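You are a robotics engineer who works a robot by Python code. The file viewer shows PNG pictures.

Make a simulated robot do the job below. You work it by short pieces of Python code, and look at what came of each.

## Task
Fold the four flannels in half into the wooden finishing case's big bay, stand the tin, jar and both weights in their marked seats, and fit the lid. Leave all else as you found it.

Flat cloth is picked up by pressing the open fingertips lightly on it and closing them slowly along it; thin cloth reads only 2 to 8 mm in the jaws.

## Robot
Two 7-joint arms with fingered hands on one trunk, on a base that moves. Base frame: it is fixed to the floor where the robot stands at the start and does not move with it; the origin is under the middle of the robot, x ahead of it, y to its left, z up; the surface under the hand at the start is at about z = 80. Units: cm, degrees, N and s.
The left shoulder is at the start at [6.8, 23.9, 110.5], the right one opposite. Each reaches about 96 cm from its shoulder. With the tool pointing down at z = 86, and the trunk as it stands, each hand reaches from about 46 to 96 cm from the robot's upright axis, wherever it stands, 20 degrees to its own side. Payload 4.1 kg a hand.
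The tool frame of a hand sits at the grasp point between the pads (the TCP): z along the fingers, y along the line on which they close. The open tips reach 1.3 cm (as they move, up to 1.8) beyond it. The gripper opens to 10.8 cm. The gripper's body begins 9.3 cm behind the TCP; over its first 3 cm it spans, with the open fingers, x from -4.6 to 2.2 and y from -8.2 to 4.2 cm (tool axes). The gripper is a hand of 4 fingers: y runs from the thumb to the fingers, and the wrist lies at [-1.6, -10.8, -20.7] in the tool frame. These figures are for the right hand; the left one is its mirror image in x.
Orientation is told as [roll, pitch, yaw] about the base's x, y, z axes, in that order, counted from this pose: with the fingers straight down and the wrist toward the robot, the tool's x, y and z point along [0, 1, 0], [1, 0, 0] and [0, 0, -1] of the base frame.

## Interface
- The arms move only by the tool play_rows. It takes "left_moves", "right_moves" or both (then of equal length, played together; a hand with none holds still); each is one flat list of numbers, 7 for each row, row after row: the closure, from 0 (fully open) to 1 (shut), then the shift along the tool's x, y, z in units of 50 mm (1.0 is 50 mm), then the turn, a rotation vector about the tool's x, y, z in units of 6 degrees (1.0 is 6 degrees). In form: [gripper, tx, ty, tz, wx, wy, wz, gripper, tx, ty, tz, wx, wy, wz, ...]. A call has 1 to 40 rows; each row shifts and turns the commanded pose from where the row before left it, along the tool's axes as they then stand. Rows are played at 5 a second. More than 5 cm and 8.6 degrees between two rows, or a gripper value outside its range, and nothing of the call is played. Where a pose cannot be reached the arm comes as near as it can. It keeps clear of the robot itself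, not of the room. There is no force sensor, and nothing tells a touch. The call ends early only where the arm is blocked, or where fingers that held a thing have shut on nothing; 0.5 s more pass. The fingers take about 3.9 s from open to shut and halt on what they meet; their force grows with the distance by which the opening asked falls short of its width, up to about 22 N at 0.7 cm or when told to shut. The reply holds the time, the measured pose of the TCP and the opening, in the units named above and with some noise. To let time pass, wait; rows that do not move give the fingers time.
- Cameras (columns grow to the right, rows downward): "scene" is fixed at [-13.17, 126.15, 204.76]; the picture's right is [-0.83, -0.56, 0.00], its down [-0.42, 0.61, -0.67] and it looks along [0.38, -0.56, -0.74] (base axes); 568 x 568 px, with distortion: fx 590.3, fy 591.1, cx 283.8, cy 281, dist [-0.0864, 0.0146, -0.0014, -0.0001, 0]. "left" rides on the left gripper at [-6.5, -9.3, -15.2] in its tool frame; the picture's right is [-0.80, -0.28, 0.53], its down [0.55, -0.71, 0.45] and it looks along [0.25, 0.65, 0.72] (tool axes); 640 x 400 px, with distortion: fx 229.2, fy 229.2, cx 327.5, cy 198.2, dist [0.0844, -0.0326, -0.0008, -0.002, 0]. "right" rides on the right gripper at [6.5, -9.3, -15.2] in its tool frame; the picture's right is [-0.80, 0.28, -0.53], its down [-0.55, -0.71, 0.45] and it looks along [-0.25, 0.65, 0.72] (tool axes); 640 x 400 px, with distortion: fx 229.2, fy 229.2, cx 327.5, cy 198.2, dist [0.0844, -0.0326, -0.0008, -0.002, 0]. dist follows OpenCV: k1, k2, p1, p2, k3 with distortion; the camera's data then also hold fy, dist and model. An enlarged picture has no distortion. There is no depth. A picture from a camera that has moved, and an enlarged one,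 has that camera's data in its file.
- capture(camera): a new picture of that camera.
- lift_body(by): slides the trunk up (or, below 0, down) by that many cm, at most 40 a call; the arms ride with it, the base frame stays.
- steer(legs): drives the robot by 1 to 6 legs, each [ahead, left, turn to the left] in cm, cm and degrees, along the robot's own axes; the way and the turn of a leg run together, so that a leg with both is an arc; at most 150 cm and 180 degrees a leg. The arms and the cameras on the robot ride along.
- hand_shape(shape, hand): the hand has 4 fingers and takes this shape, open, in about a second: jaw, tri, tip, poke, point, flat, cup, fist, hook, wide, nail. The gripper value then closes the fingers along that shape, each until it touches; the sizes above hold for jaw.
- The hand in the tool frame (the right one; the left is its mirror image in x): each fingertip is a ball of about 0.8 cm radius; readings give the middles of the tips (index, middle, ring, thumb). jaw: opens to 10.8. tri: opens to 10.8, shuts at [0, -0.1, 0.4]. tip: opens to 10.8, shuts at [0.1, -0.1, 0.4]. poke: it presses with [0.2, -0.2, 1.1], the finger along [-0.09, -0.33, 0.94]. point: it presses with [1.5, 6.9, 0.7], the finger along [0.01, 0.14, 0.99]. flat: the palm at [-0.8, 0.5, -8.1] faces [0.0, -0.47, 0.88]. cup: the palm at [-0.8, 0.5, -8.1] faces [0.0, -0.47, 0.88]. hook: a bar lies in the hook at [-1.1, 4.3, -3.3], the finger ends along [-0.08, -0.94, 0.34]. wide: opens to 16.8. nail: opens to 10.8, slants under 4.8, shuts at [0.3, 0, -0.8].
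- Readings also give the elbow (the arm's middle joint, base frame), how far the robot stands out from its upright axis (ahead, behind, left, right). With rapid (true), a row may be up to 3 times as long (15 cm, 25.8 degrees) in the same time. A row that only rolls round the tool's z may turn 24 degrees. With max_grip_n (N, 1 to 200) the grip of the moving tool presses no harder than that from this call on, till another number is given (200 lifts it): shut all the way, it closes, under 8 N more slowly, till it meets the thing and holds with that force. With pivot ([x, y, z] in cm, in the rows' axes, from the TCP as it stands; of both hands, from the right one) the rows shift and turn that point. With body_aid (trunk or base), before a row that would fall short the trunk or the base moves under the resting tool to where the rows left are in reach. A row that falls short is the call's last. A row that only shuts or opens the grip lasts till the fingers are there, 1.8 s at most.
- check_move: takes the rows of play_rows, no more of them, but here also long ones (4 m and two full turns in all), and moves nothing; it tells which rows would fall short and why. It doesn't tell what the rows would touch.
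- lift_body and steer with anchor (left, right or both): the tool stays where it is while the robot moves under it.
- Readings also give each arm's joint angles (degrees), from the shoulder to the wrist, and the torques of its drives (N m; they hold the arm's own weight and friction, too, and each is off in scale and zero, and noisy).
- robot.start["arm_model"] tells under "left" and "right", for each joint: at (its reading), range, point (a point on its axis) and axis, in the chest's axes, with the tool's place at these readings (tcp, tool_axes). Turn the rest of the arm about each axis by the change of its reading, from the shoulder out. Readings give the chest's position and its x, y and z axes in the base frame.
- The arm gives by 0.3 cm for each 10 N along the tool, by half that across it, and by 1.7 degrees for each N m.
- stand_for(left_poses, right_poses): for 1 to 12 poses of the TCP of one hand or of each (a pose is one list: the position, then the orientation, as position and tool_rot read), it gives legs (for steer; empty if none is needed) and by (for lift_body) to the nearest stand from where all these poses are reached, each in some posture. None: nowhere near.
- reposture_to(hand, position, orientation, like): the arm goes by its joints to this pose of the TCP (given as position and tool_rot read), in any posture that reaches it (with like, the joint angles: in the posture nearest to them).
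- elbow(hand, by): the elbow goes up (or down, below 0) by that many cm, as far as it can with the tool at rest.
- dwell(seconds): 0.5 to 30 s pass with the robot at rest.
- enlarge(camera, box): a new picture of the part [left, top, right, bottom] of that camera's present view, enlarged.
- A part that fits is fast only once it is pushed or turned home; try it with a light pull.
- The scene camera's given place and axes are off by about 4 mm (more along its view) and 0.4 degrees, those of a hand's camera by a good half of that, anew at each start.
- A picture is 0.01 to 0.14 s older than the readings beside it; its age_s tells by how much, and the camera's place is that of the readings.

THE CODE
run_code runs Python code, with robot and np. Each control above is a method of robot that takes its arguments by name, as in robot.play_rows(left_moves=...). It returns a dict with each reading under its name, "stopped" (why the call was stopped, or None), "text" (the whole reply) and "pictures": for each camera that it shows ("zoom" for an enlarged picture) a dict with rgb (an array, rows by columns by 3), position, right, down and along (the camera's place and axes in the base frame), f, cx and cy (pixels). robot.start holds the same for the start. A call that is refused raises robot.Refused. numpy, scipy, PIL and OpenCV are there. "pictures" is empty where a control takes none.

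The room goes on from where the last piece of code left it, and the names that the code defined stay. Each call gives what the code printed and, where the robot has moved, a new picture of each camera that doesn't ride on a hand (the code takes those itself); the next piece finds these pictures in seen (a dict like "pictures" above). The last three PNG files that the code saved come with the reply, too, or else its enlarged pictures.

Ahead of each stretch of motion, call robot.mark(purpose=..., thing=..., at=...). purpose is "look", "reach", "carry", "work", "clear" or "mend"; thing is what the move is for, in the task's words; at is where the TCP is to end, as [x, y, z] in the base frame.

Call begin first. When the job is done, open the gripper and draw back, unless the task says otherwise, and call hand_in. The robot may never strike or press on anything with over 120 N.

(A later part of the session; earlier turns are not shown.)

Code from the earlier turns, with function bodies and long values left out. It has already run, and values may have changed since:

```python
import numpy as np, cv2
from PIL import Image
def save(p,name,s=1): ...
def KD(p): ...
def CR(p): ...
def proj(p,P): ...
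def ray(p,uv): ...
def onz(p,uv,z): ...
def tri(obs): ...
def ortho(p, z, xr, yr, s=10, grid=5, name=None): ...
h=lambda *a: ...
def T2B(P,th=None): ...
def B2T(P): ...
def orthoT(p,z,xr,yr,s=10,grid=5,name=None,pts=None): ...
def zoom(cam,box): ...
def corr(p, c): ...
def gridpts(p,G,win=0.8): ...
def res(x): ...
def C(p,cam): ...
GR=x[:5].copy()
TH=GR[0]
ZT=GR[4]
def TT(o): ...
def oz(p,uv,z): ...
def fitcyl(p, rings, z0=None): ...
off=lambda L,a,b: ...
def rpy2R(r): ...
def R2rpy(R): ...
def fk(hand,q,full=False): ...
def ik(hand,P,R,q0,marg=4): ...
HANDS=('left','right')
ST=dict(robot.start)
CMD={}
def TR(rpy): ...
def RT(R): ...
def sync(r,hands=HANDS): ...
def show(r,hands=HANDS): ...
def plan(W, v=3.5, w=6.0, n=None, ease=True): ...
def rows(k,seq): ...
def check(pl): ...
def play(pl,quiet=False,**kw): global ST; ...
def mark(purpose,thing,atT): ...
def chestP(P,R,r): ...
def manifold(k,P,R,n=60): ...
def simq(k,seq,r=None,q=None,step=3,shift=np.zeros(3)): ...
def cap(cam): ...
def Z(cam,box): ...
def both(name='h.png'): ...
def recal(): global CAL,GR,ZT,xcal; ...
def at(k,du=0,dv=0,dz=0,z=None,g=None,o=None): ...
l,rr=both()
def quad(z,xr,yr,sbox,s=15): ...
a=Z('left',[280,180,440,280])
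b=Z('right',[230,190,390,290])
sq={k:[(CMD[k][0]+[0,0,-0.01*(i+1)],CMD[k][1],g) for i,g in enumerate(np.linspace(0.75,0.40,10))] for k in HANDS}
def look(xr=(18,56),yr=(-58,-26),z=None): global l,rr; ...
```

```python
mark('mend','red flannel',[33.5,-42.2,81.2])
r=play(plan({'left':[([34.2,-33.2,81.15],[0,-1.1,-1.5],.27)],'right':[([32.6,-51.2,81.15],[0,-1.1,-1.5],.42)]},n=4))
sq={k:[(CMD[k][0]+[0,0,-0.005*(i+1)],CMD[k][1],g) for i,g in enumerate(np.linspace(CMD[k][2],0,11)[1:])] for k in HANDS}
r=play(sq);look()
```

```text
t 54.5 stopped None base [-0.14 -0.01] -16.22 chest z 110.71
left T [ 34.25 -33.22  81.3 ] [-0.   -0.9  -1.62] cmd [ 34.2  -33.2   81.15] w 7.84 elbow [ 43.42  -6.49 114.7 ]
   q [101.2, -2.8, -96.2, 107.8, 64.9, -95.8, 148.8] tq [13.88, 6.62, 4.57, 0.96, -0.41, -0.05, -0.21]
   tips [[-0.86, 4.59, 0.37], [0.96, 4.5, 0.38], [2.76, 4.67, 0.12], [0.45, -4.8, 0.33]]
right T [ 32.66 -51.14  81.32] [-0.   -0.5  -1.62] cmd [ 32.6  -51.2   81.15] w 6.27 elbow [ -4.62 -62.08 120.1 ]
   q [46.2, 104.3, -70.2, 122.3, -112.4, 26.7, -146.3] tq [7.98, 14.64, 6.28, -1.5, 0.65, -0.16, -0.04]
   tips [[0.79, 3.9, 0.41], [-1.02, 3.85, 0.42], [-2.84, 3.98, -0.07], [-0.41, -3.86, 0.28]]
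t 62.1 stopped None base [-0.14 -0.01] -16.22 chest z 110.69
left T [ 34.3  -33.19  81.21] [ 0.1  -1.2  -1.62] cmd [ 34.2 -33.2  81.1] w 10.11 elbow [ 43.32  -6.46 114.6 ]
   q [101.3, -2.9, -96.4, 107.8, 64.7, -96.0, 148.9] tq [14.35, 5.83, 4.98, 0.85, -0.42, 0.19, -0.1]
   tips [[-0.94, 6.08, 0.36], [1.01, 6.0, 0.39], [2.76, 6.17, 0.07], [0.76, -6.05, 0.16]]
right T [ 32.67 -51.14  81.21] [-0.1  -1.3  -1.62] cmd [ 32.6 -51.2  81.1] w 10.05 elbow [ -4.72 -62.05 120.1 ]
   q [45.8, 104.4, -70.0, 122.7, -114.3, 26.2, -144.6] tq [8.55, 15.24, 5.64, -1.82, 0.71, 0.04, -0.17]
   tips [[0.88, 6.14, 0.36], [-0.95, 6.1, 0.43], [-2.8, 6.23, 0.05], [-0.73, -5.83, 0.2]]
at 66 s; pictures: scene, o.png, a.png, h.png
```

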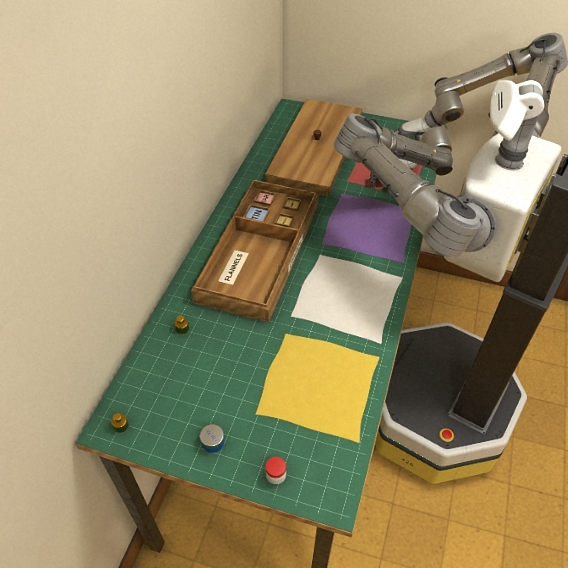

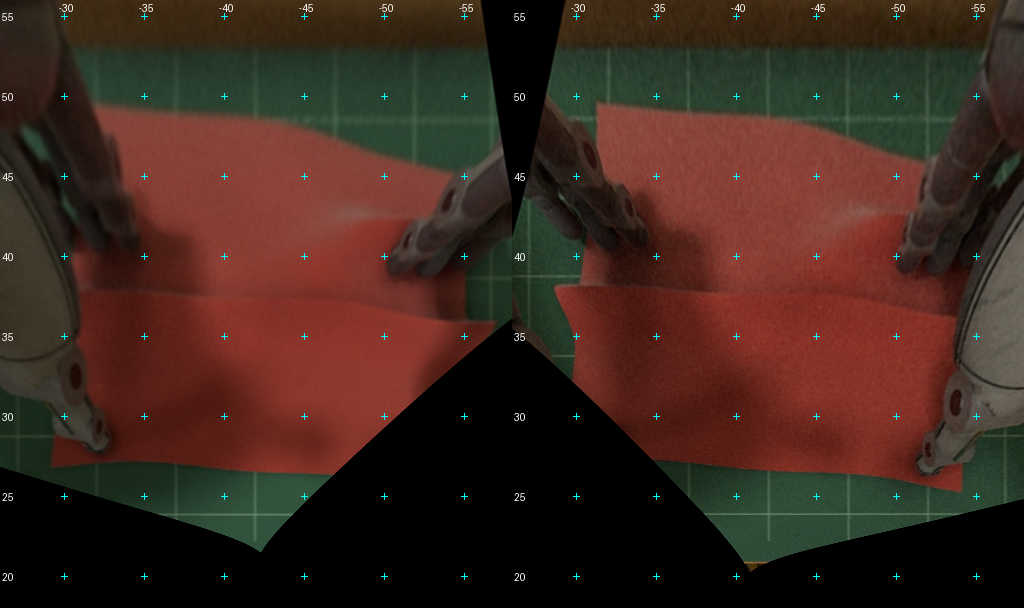

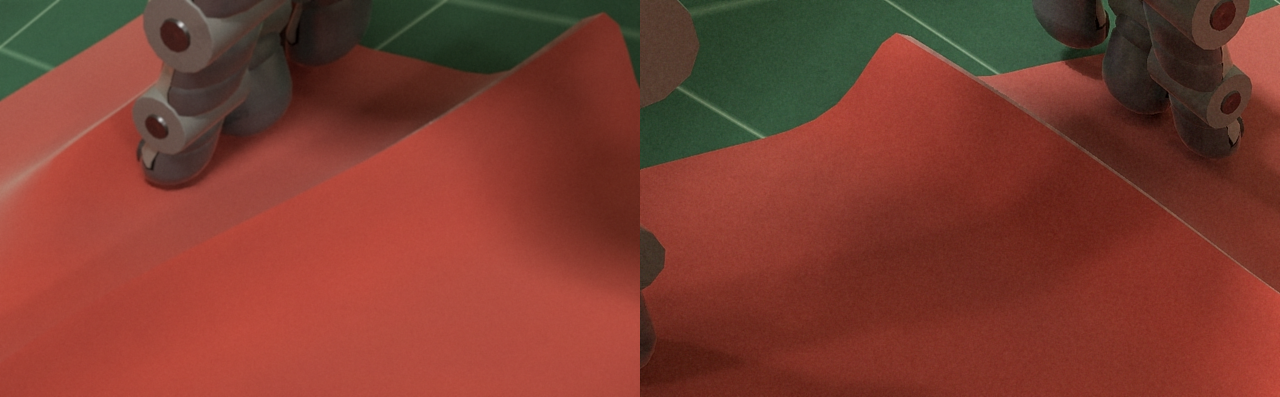

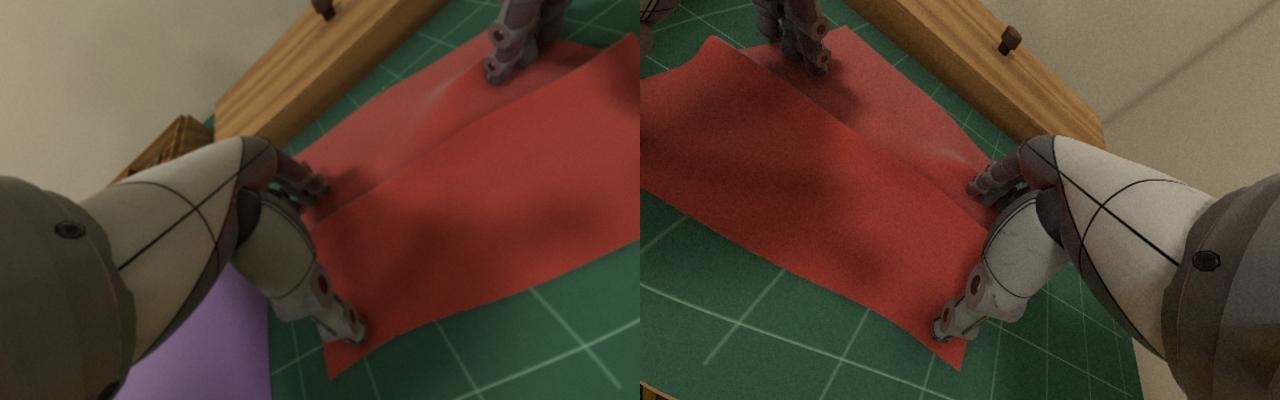

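```python
mark('mend','red flannel',[37.1,-42.2,82.5])
r=play(plan({'left':[([34.2,-33.2,82.6],[0,-1,-1.5],0.),([36.3,-33.3,83.0],[0,-1,-3],.25),([38.15,-33.4,82.6],[0,-0.8,-4],.455)],
 'right':[([32.6,-51.2,82.6],[0,-1,-1.5],0.),([34.2,-51.3,83.0],[0,-1,-3],.3),([35.9,-51.4,82.6],[0,-0.8,-4],.55)]},n=14))
look()
```

```text
t 69.5 stopped None base [-0.14 -0.01] -16.22 chest z 110.69
left T [ 38.19 -33.45  82.45] [ 0.2  -0.8  -3.92] cmd [ 38.15 -33.4   82.6 ] w 5.6 elbow [ 45.08  -4.36 115.5 ]
   q [101.1, 1.5, -96.3, 107.1, 62.9, -93.0, 142.3] tq [17.05, 8.09, 6.16, 0.5, -1.05, -0.33, -0.15]
   tips [[-0.96, 3.47, 0.44], [1.03, 3.57, 0.4], [2.79, 3.91, 0.06], [0.3, -3.47, 0.21]]
right T [ 35.97 -51.37  82.48] [-0.   -0.8  -4.12] cmd [ 35.9 -51.4  82.6] w 4.76 elbow [ -2.8  -62.61 118.9 ]
   q [48.6, 100.7, -67.4, 119.9, -112.0, 32.4, -143.7] tq [11.63, 15.8, 7.87, -1.28, 0.92, -0.37, -0.25]
   tips [[0.95, 2.98, 0.36], [-1.01, 3.1, 0.4], [-2.74, 3.3, 0.01], [-0.31, -3.21, 0.3]]
at 69 s; pictures: scene, o.png, a.png, h.png
```

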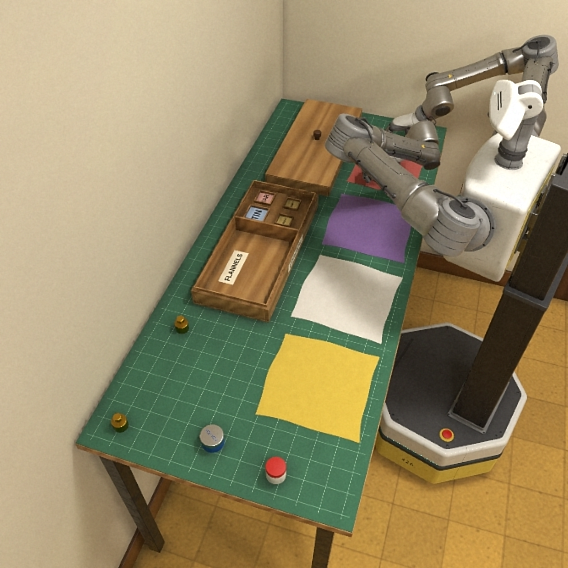

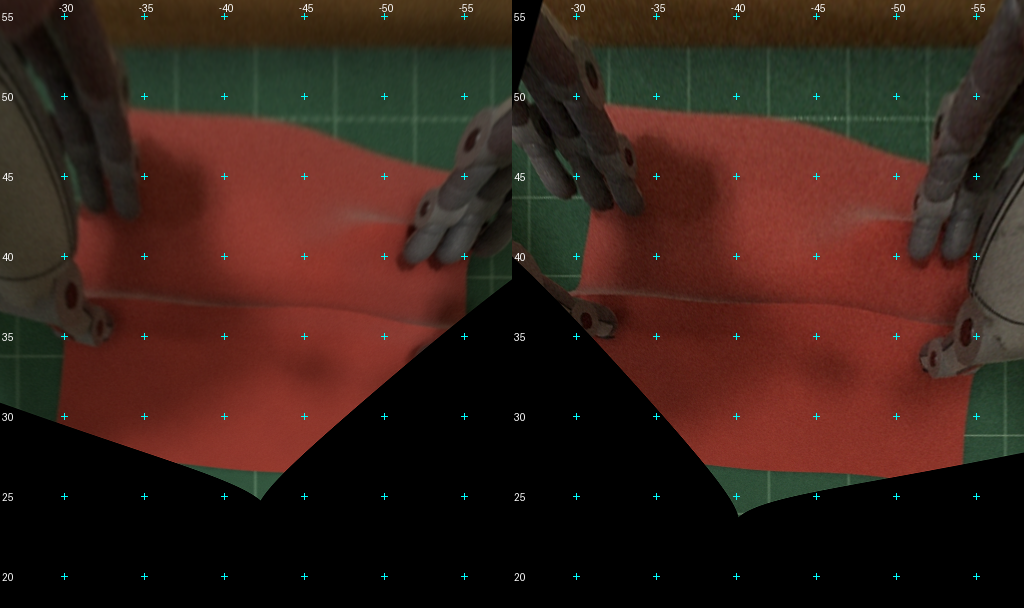

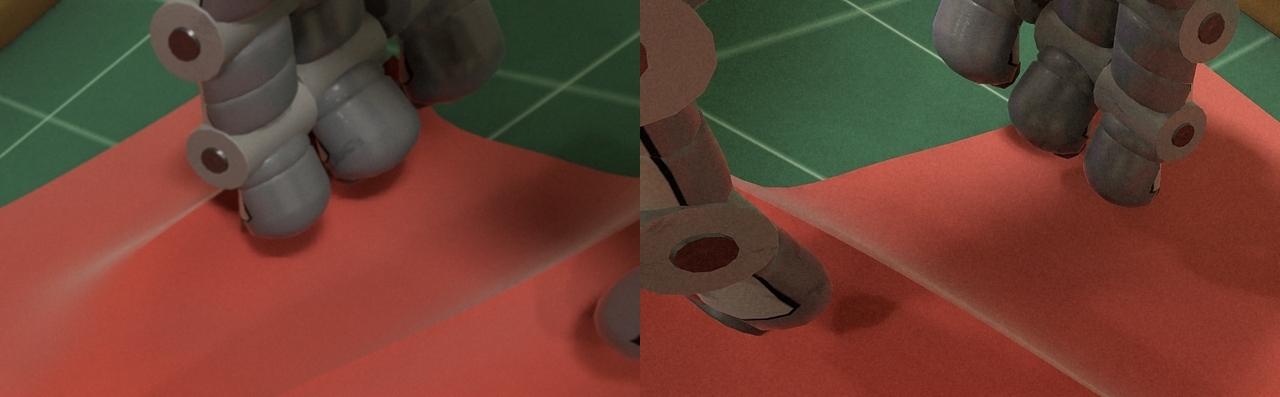

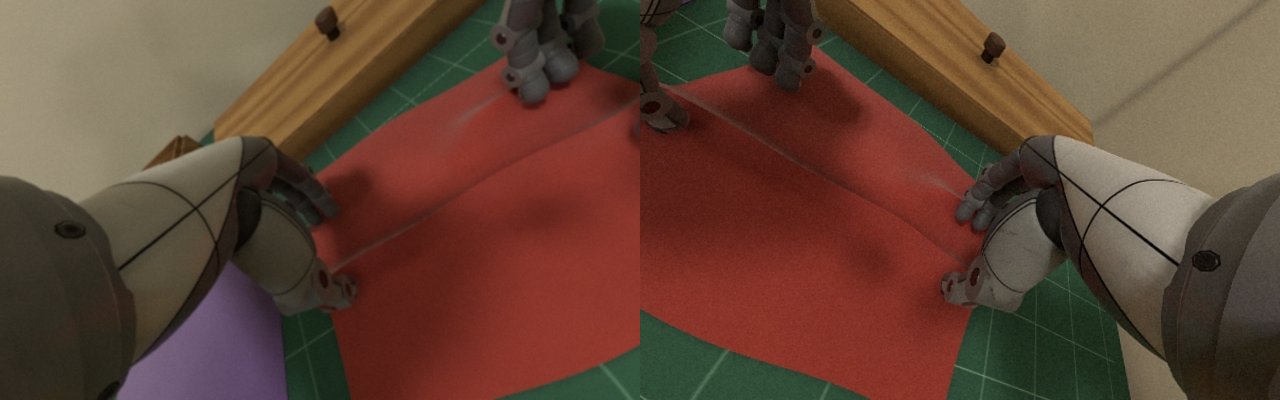

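```python
mark('work','red flannel',[34.5,-42.2,81.2])
r=play(plan({'left':[([37.85,-33.4,81.18],[0,-1.0,-4],.455)],'right':[([35.75,-51.4,81.18],[0,-1.0,-4],.55)]},n=4))
def sweep(g1,n,frac=0.85,dz=0):
    sq={}
    for k in HANDS:
        P,R,g0=CMD[k];d=R[:,1].copy();d[2]=0
        sq[k]=[(P-d*frac*5.35*(g-g0)+[0,0,dz*(i+1)/n],R,g) for i,g in enumerate(np.linspace(g0,g1,n+1)[1:])]
    return sq
r=play(sweep(0.82,10));look()
```

```text
t 70.8 stopped None base [-0.14 -0.01] -16.22 chest z 110.39
left T [ 37.94 -33.4   81.36] [ 0.1  -0.7  -3.92] cmd [ 37.85 -33.4   81.18] w 5.85 elbow [ 44.9   -4.62 115.1 ]
   q [101.2, 0.9, -97.5, 106.7, 62.8, -91.8, 143.1] tq [14.56, 5.98, 4.61, 0.61, -0.33, 0.06, -0.28]
   tips [[-0.88, 3.65, 0.47], [1.05, 3.71, 0.44], [2.79, 3.91, 0.06], [0.42, -3.67, 0.3]]
right T [ 35.83 -51.33  81.35] [-0.1  -0.8  -3.92] cmd [ 35.75 -51.4   81.18] w 4.84 elbow [ -2.51 -62.69 118.1 ]
   q [47.7, 100.0, -67.6, 119.6, -113.5, 31.8, -143.0] tq [9.01, 15.24, 4.86, -1.91, 0.52, 0.09, -0.16]
   tips [[0.84, 3.2, 0.38], [-0.98, 3.21, 0.39], [-2.74, 3.3, 0.01], [-0.31, -3.21, 0.3]]
t 73.3 stopped None base [-0.15 -0.01] -16.22 chest z 110.36
left T [ 36.22 -33.28  81.17] [ 0.1  -0.9  -4.02] cmd [ 36.19 -33.28  81.18] w 2.02 elbow [ 44.26  -5.38 114.8 ]
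   q [101.3, -0.5, -97.1, 107.9, 63.1, -93.4, 145.2] tq [15.51, 7.52, 5.08, 0.54, -0.51, -0.07, -0.23]
   tips [[-0.86, 1.27, 0.11], [0.97, 1.6, 0.16], [2.69, 1.63, 0.02], [-0.29, -0.23, -0.16]]
right T [ 34.63 -51.26  81.14] [ 0.   -1.1  -4.02] cmd [ 34.53 -51.31  81.18] w 1.79 elbow [ -3.4  -62.54 118.7 ]
   q [46.5, 101.7, -67.7, 121.4, -115.3, 30.5, -141.2] tq [8.93, 15.89, 6.67, -0.71, 1.01, -0.15, -0.24]
   tips [[0.82, 1.28, 0.13], [-1.03, 1.53, 0.13], [-2.65, 1.47, 0.01], [0.25, -0.31, -0.16]]
at 75 s; pictures: scene, o.png, a.png, h.png
```

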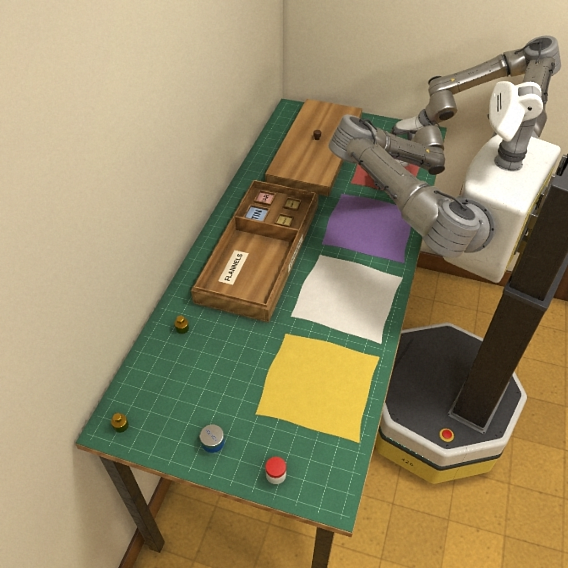

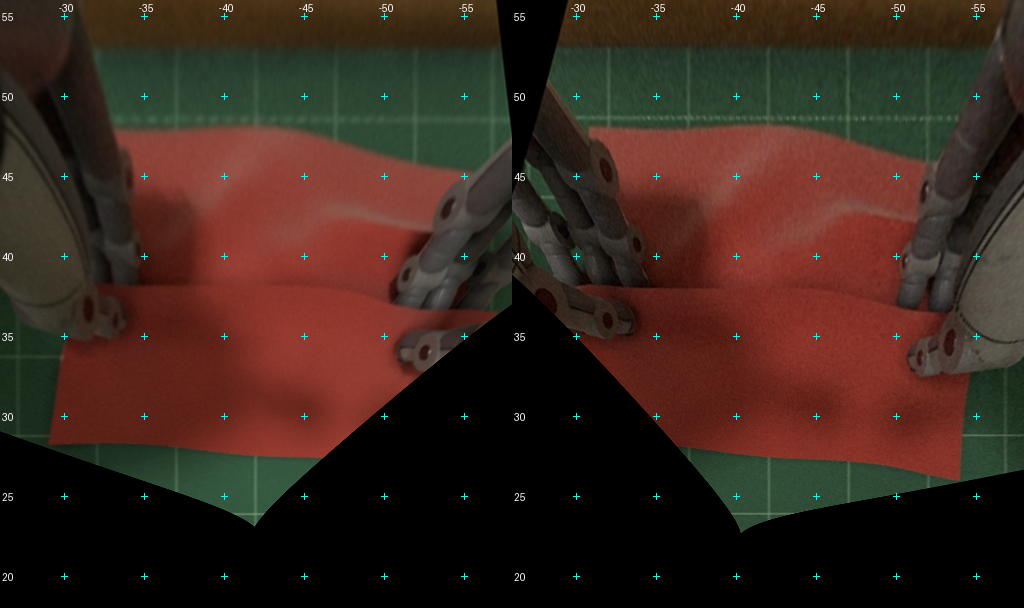

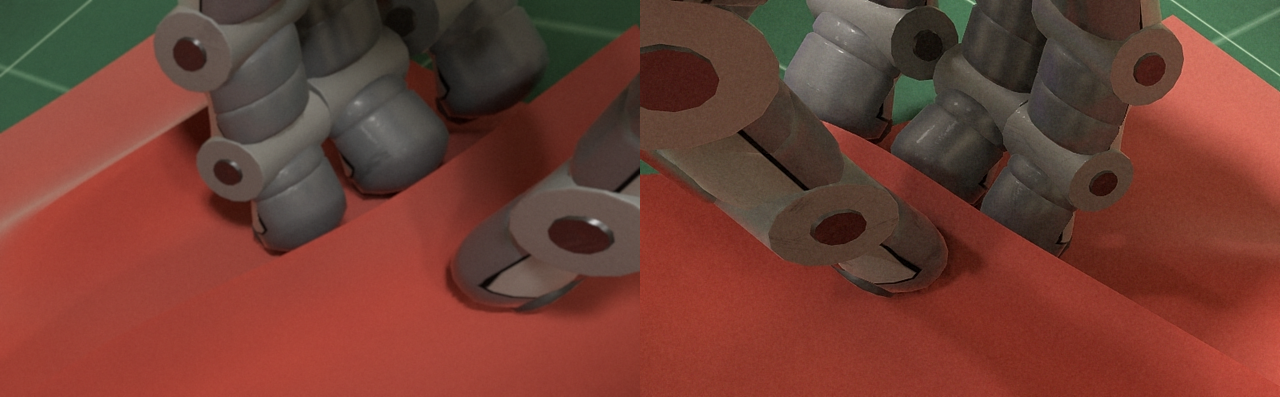

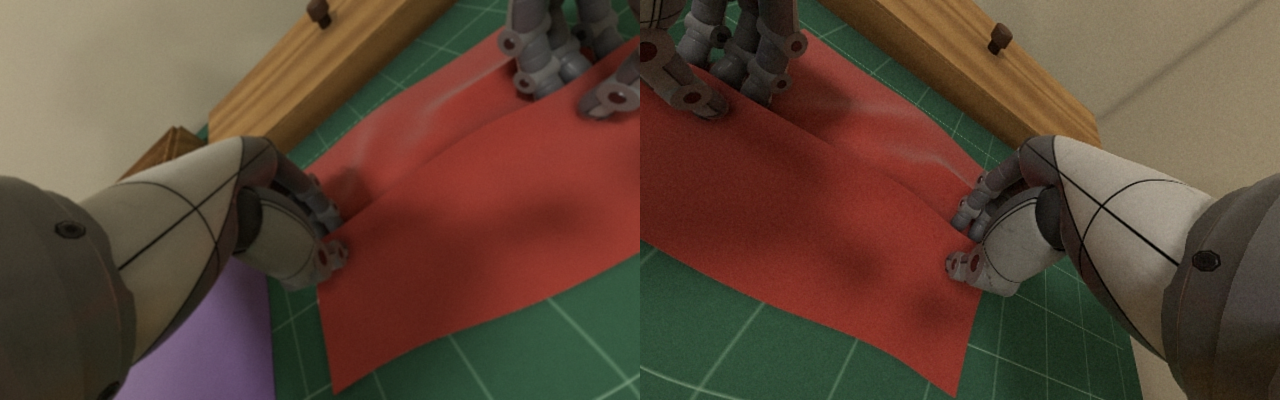

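```python
r=play(sweep(1.0,6,frac=0.8,dz=0.08));look()
```

```text
t 76.2 stopped None base [-0.14 -0.01] -16.22 chest z 110.36
left T [ 35.51 -33.28  81.26] [ 0.1  -1.   -3.82] cmd [ 35.43 -33.23  81.26] w 0.84 elbow [ 44.05  -5.73 114.8 ]
   q [101.4, -1.2, -96.7, 108.2, 63.5, -94.2, 146.0] tq [14.88, 6.13, 5.59, 1.28, -0.63, 0.16, -0.16]
   tips [[-0.95, 0.9, 0.24], [1.0, 1.17, 0.3], [2.73, 0.84, 0.01], [-0.27, -0.38, 0.16]]
right T [ 33.88 -51.24  81.28] [ 0.   -1.1  -4.02] cmd [ 33.76 -51.26  81.26] w 0.7 elbow [ -4.05 -62.25 119.3 ]
   q [46.0, 103.0, -67.7, 122.4, -115.5, 29.7, -140.8] tq [8.69, 17.32, 6.16, -1.39, 0.69, 0.15, -0.23]
   tips [[0.77, 1.03, 0.39], [-0.93, 1.04, 0.28], [-2.83, 0.73, 0.05], [0.25, -0.4, 0.02]]
at 76 s; pictures: scene, o.png, a.png, h.png
```

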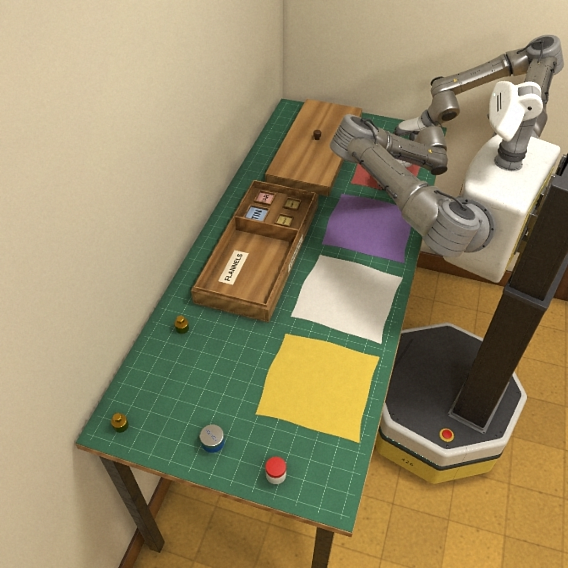

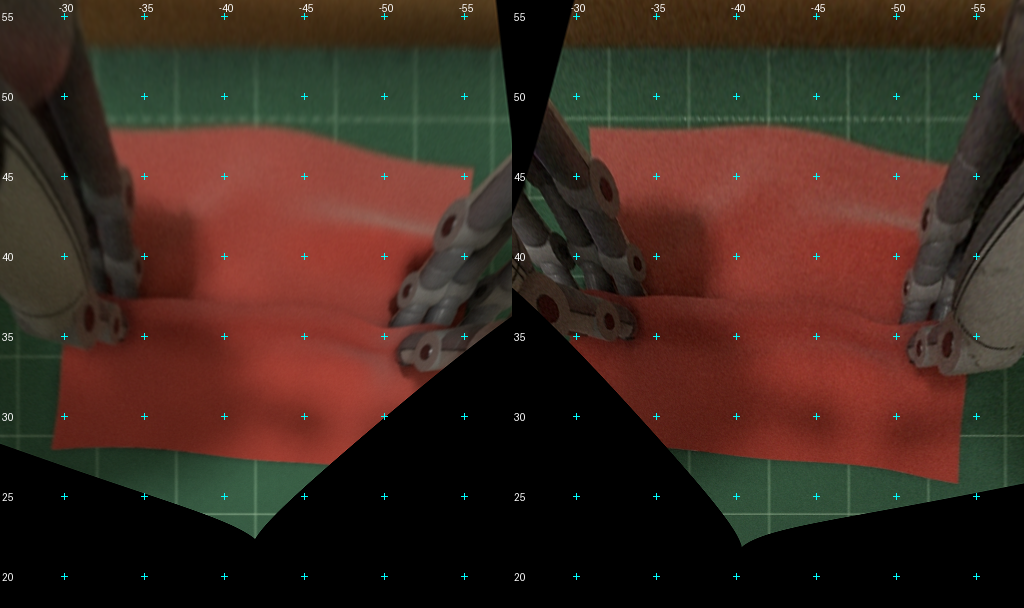

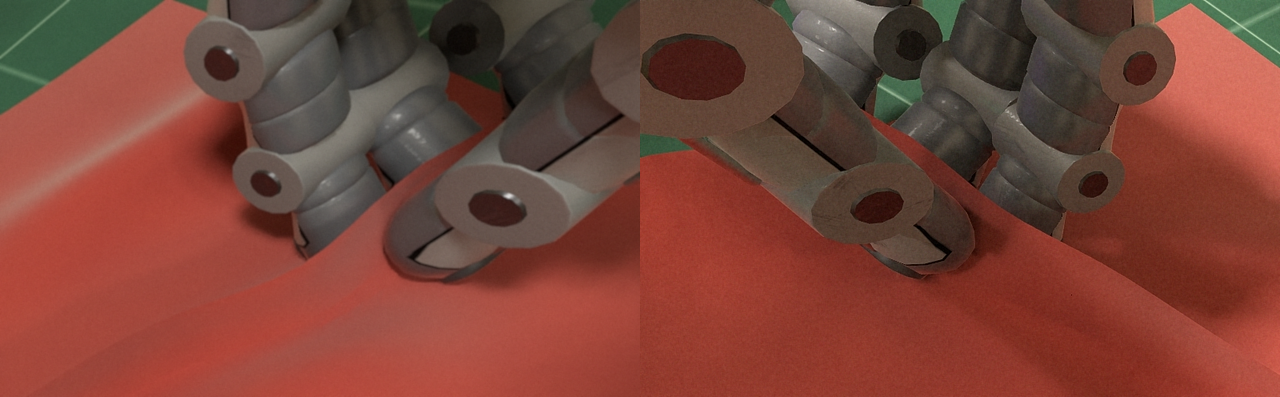

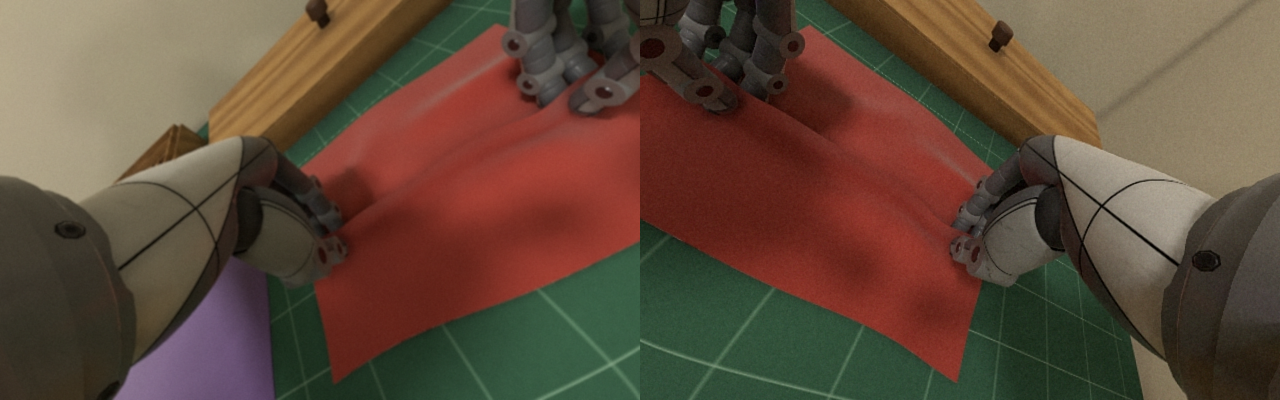

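```python
mark('carry','red flannel',[44,-38,100])
pl=plan({'left':[([35.8,-33.2,85],[0,-1,-4],1.),([38.5,-32.5,93],[0,0,-2],1.),([44,-29,100],[0,0,0],1.)],
 'right':[([34.3,-51.25,85],[0,-1,-4],1.),([37.9,-50.55,93],[0,0,-2],1.),([44,-47.1,100],[0,0,0],1.)]},v=1.8)
r=check(pl)
if 'every row' in r['text']: play(pl)
l,rr=both();save(Z('scene',[290,90,450,250]),'a.png',2)
```

```text
every row is in reach
left fingertips at the last pose, as now bent (base frame): [[51.6, -16.1, 99.5], [51.2, -14.3, 99.5], [50.4, -12.8, 99.8], [50.0, -15.9, 99.7]]
right fingertips at the last pose, as now bent (base frame): [[56.2, -31.8, 99.5], [56.6, -33.5, 99.6], [56.9, -35.3, 99.9], [55.0, -32.8, 99.8]]
t 80.0 stopped None base [-0.14 -0.01] -16.22 chest z 110.55
left T [ 44.01 -29.04  99.84] [ 0.    0.2  -0.12] cmd [ 44. -29. 100.] w 0.48 elbow [ 46.98   3.62 127.7 ]
   q [113.3, 19.0, -83.7, 113.4, 79.5, -95.9, 133.0] tq [18.45, 8.53, 6.02, -1.2, -1.07, -0.32, -0.11]
   tips [[-0.82, 0.96, 0.34], [0.99, 1.05, 0.35], [2.65, 0.61, 0.18], [-0.27, -0.38, 0.16]]
right T [ 44.07 -47.03  99.84] [ 0.1   0.   -0.12] cmd [ 44.  -47.1 100. ] w 0.42 elbow [  2.93 -62.61 120.3 ]
   q [68.9, 93.8, -58.0, 112.3, -90.3, 57.7, -156.2] tq [13.67, 11.19, 9.63, -4.23, 0.87, -0.44, -0.12]
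   tips [[0.88, 0.91, 0.44], [-1.04, 0.98, 0.32], [-2.83, 0.56, 0.06], [0.18, -0.48, 0.07]]
at 81 s; pictures: scene, h.png, a.png
```

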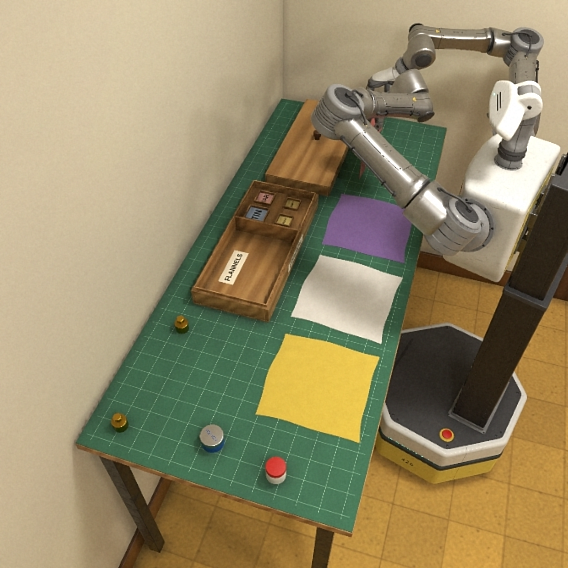

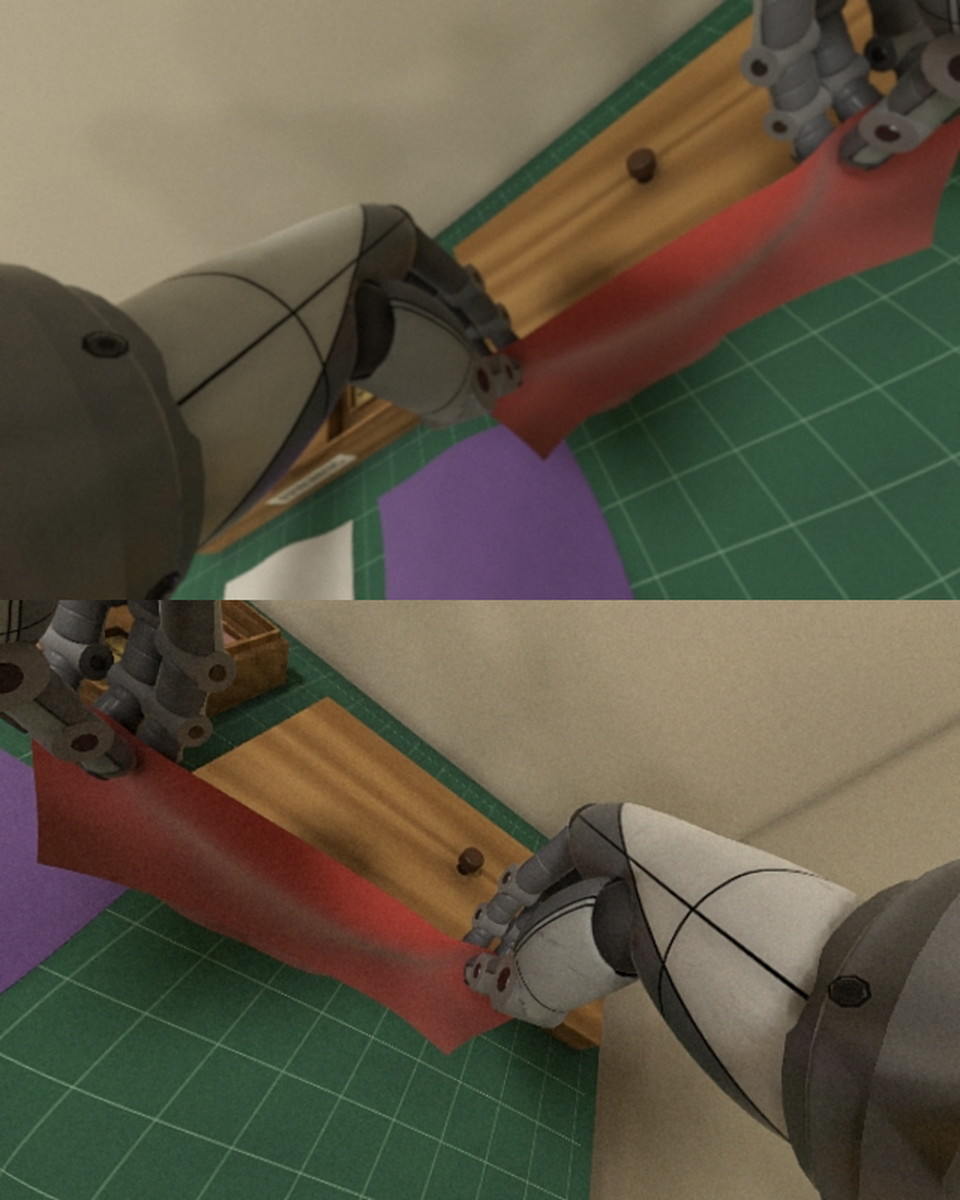

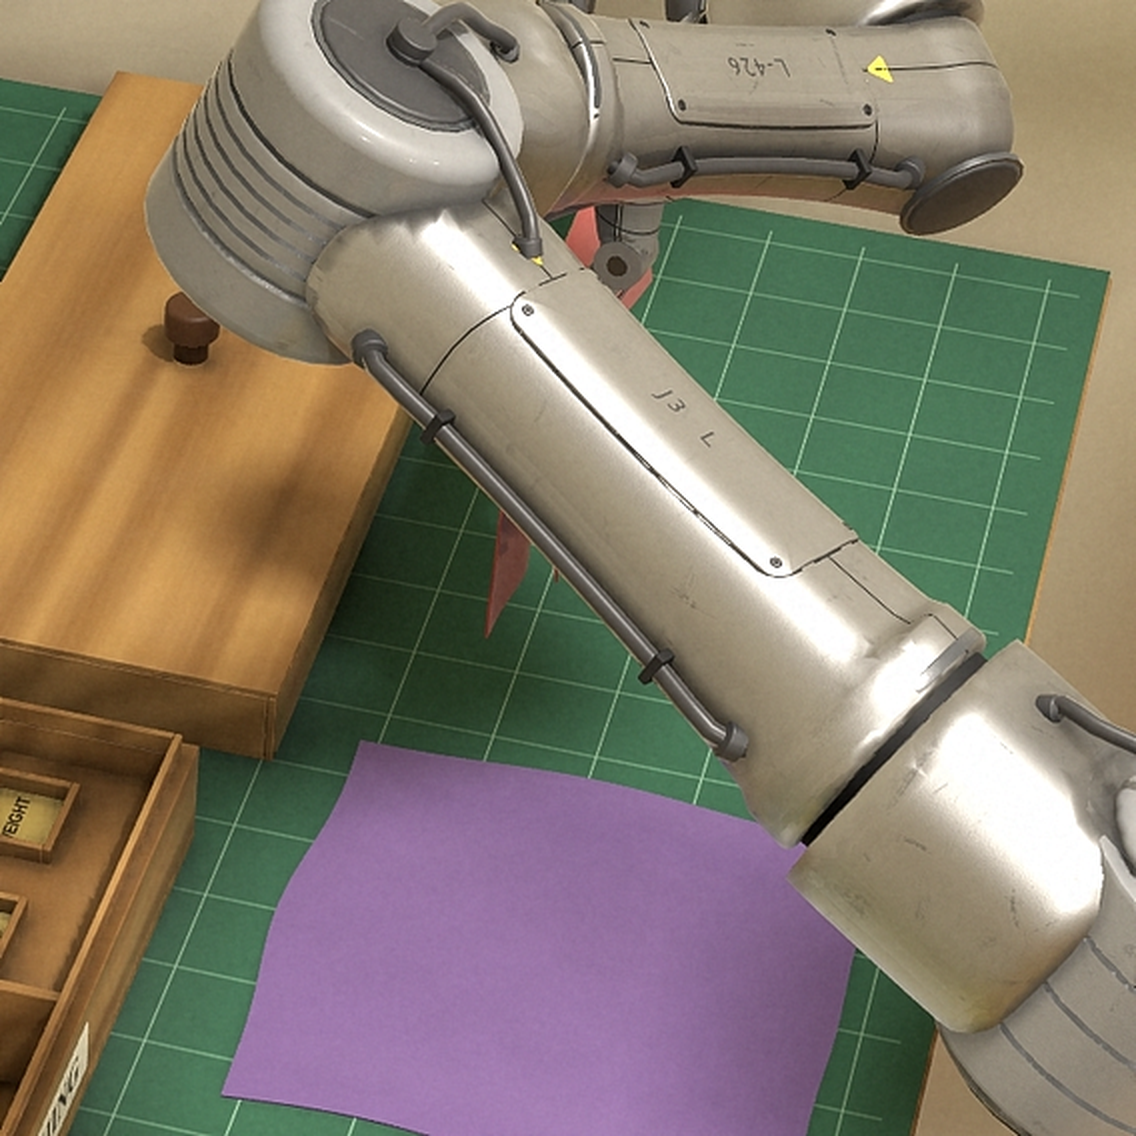

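```python
def drive(u,v,hd=0.,**kw):
    global ST
    x,y,h0=ST['robot x, y, heading'];tgt=T2B([u,v,0]);dth=TH+hd-h0
    d=T2B(tgt-[x,y,0],-(h0+dth/2));a=np.radians(dth)/2
    if abs(a)>1e-4: d=d*a/np.sin(a)
    r=robot.steer(legs=[[float(d[0]),float(d[1]),float(dth)]],**kw);ST=r;sync(r);show(r);return r
def rideT(k,u,v,hd=0.):
    x,y,h0=ST['robot x, y, heading'];p=T2B(CMD[k][0]-[x,y,0],-h0);return T2B(p,hd)+[u,v,0]
mark('carry','red flannel',(rideT('left',-13,17.5)+rideT('right',-13,17.5))/2)
r=drive(-13,17.5)
l,rr=both()
```

```text
t 83.8 stopped None base [-12.45  17.33] -0.02 chest z 110.55
left T [37.84  1.77 99.78] [ 0.    0.2  15.98] cmd [37.84  1.77 99.78] w 0.48 elbow [ 31.56  34.04 127.7 ]
   q [113.2, 19.0, -83.7, 113.4, 79.4, -95.8, 133.0] tq [17.89, 8.94, 6.22, -0.99, -0.99, -0.31, -0.12]
   tips [[-0.82, 0.96, 0.34], [0.99, 1.05, 0.35], [2.65, 0.61, 0.18], [-0.27, -0.38, 0.16]]
right T [ 42.91 -15.56  99.79] [ 0.1   0.   15.98] cmd [ 42.91 -15.56  99.79] w 0.25 elbow [  7.63 -41.79 120.3 ]
   q [68.9, 93.8, -58.0, 112.2, -90.3, 57.7, -156.3] tq [13.86, 10.3, 9.95, -3.94, 0.96, -0.45, -0.08]
   tips [[0.81, 1.14, 0.5], [-1.04, 0.98, 0.32], [-2.79, 0.44, 0.01], [0.18, -0.48, 0.07]]
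at 86 s; pictures: scene, h.png
```

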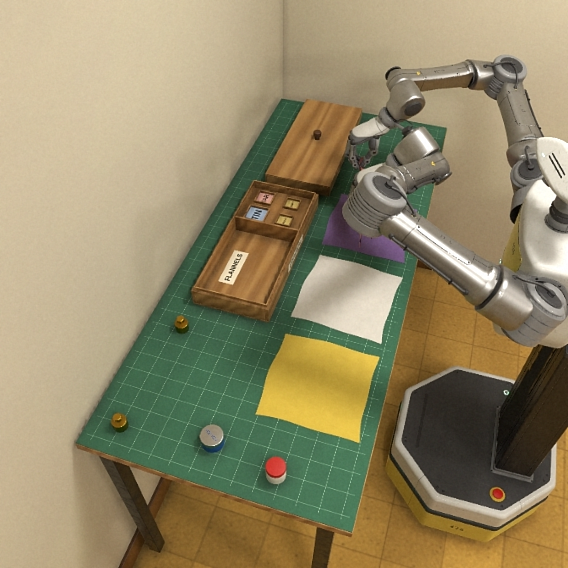

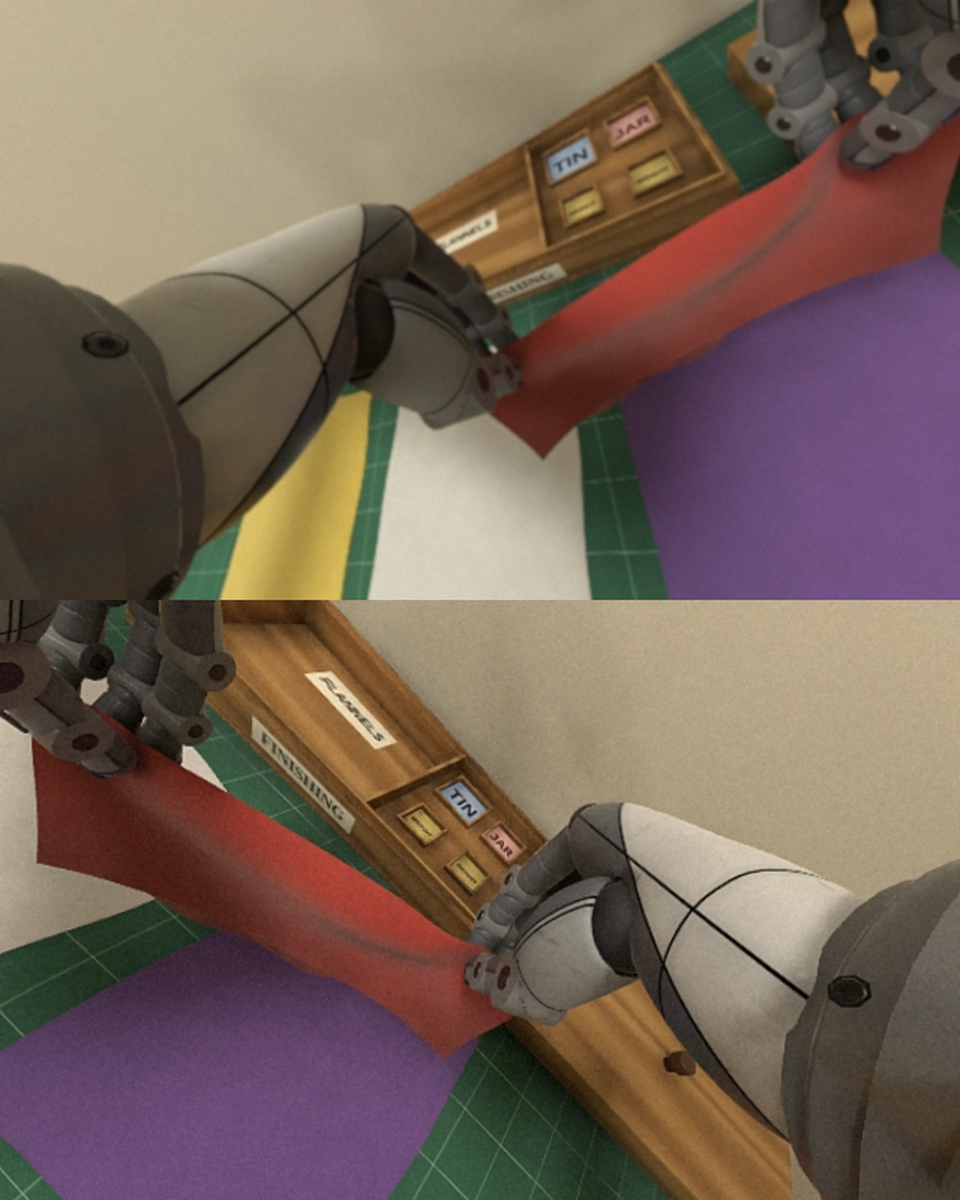

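```python
VB=17.55
def pair(u,v,z,yaw=0,g=1.,pitch=0,sep=18.05):
    a=np.radians(yaw);d=np.array([-np.sin(a),np.cos(a),0])*sep/2;c=np.array([u,v,z],float)
    return {'left':(c+d,[0,pitch,yaw],g),'right':(c-d,[0,pitch,yaw],g)}
def pplan(L,**kw): return plan({k:[p[k] for p in L] for k in HANDS},**kw)
mark('carry','red flannel',[60,VB,101])
pl=pplan([pair(48,5,101,9),pair(56,15,101.3,2),pair(60,VB,101,0)],v=2.6)
r=check(pl)
if 'every row' in r['text']: play(pl)
l,rr=both();sH=Z('scene',[190,150,350,310]);save(sH,'a.png',2)
```

```text
every row is in reach
left fingertips at the last pose, as now bent (base frame): [[51.3, 41.8, 100.6], [50.9, 43.5, 100.6], [50.0, 45.0, 100.9], [49.8, 41.9, 100.9]]
right fingertips at the last pose, as now bent (base frame): [[55.9, 26.1, 100.6], [56.3, 24.3, 100.7], [56.3, 22.4, 101.1], [54.7, 25.1, 101.0]]
t 90.2 stopped None base [-12.45  17.32] -0.02 chest z 110.63
left T [ 59.97  26.51 101.  ] [-0.3  -0.2  -0.02] cmd [ 60.    26.58 101.  ] w 0.48 elbow [ 29.72  57.07 123.7 ]
   q [98.8, 51.3, -87.8, 104.5, 66.8, -69.3, 81.7] tq [22.54, 6.44, 7.73, -1.04, -1.14, 0.12, -0.13]
   tips [[-0.82, 0.96, 0.34], [0.99, 1.05, 0.35], [2.65, 0.61, 0.18], [-0.27, -0.38, 0.16]]
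right T [ 59.91   8.61 101.03] [ 0.1  -0.2   0.28] cmd [ 60.     8.53 101.  ] w 0.25 elbow [ 31.27 -21.39 118.5 ]
   q [89.3, 46.8, -64.4, 81.8, -113.7, 78.6, -125.9] tq [23.14, 8.2, 10.82, -2.42, 0.34, -0.33, -0.22]
   tips [[0.81, 1.14, 0.5], [-1.04, 0.98, 0.32], [-2.79, 0.44, 0.01], [0.18, -0.48, 0.07]]
at 91 s; pictures: scene, h.png, a.png
```

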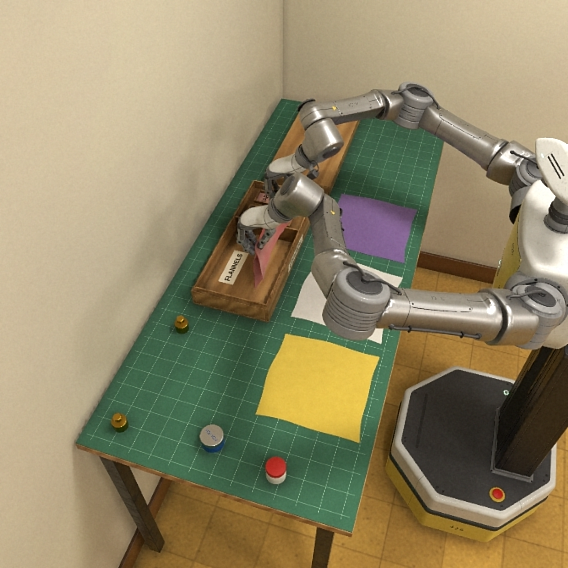

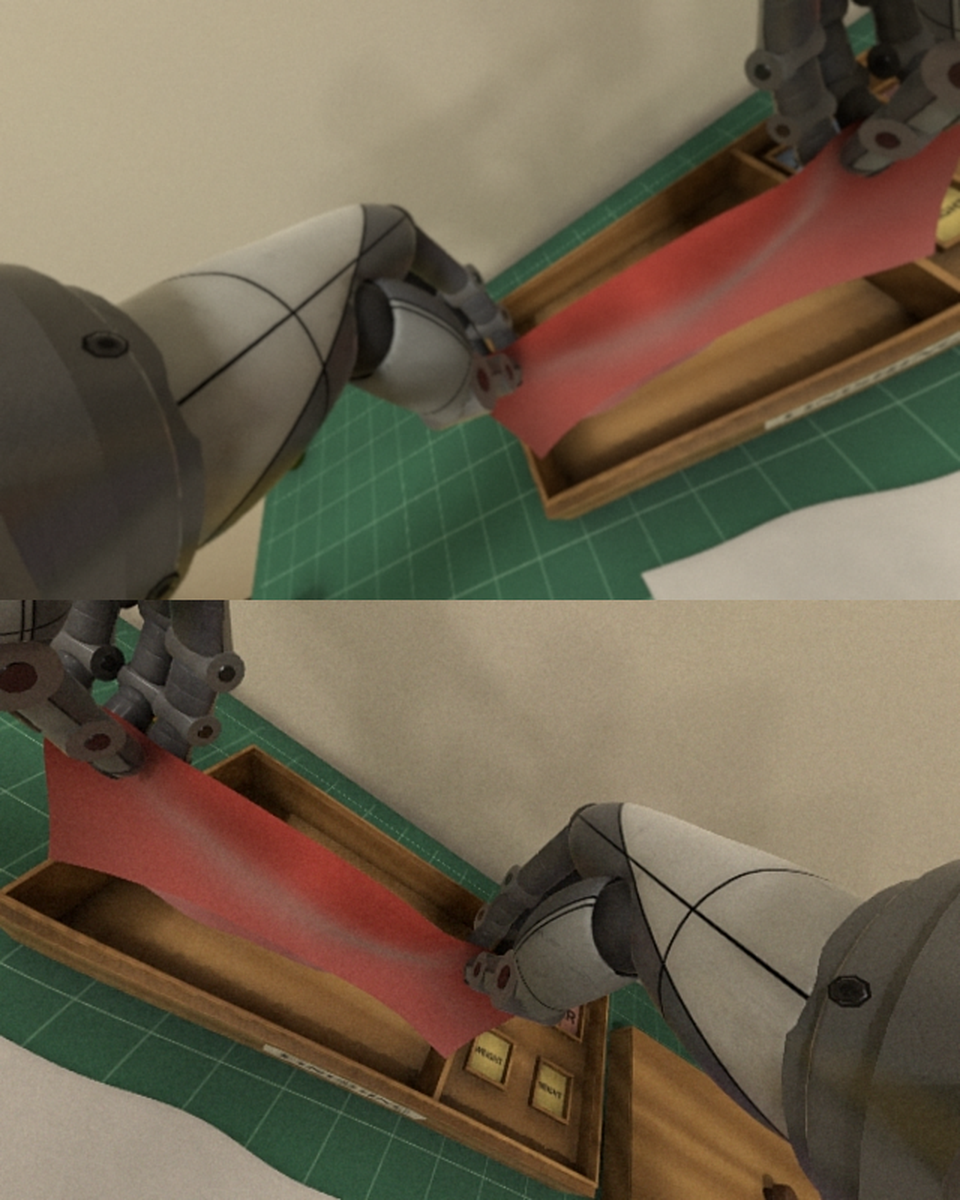

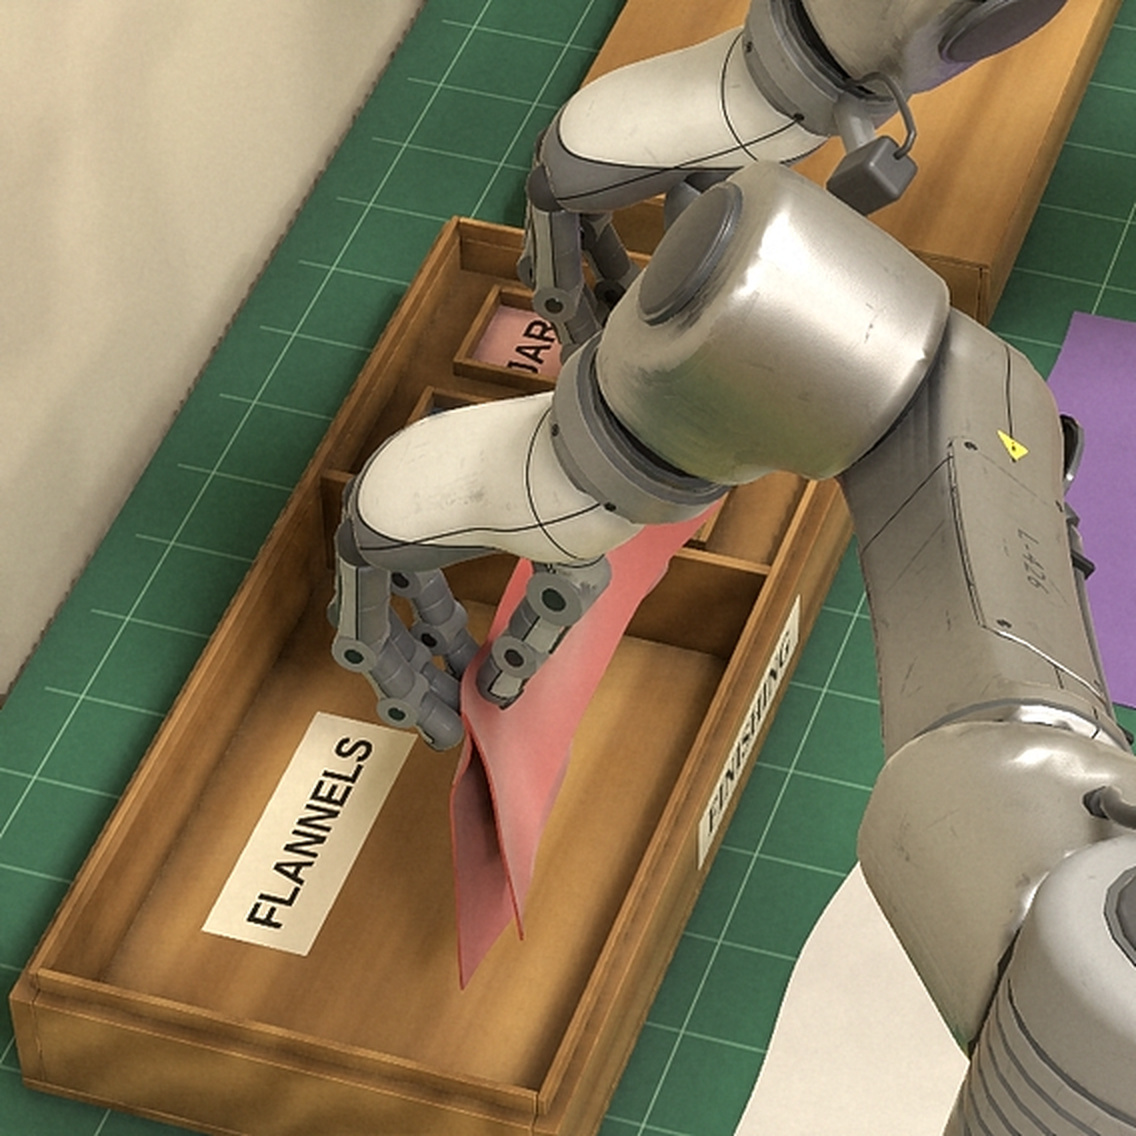

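```python
def onv(p,uv,v):
    d=B2T(ray(p,uv));o=B2T(p['position']);return np.round(o+d*((v-o[1])/d[:,1])[:,None],2)
def onu(p,uv,u):
    d=B2T(ray(p,uv));o=B2T(p['position']);return np.round(o+d*((u-o[0])/d[:,0])[:,None],2)
hl=lambda u,v:(np.array([u,v])+.5)/1.5-.5
hr=lambda u,v:(np.array([u,v-600])+.5)/1.5-.5
print('nearL',TT([(sH,h(522,940)),(l,hl(543,458)),(rr,hr(52,862))]))
print('nearR',TT([(l,hl(935,252)),(rr,hr(446,1058))]))
for v in (29.5,30,30.5): print(v,onv(sH,[h(522,940),h(463,990),h(467,715),h(452,790)],v))
print('far edge mid',TT([(l,hl(655,378)),(rr,hr(255,955))]))
# base check against the grid
for p,c in ((Z('left',[380,250,640,400]),'left'),(Z('right',[0,230,260,400]),'right')):
    o=gridpts(p,GR,1.0);P=B2T(onz(p,o[:,2:],ZT))
    print(c,len(o),np.median((P[:,0]-GR[1]-5*o[:,1])[o[:,0]==0]),np.median((P[:,1]-GR[2]-5*o[:,1])[o[:,0]==1]))
save(Z('scene',[235,225,295,295]),'a.png',2)
```

```text
nearL (array([57.83, 29.73, 91.12]), [0.02, 0.04, 0.03])
nearR (array([58.02,  5.06, 91.27]), [0.04, 0.04])
29.5 [[ 57.9   29.5   90.86]
 [ 60.33  29.5   87.2 ]
 [ 59.65  29.5  102.03]
 [ 60.36  29.5   98.03]]
30 [[ 57.71  30.    91.45]
 [ 60.13  30.    87.82]
 [ 59.45  30.   102.57]
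 [ 60.16  30.    98.59]]
30.5 [[ 57.52  30.5   92.05]
 [ 59.93  30.5   88.44]
 [ 59.25  30.5  103.11]
 [ 59.95  30.5   99.15]]
far edge mid (array([60.2 , 20.19, 86.35]), [0.44, 0.44])
left 36 0.037699113757796 0.05460489121153422
right 40 0.023647276785801807 -0.008726530294472568
at 91 s; pictures: a.png
```

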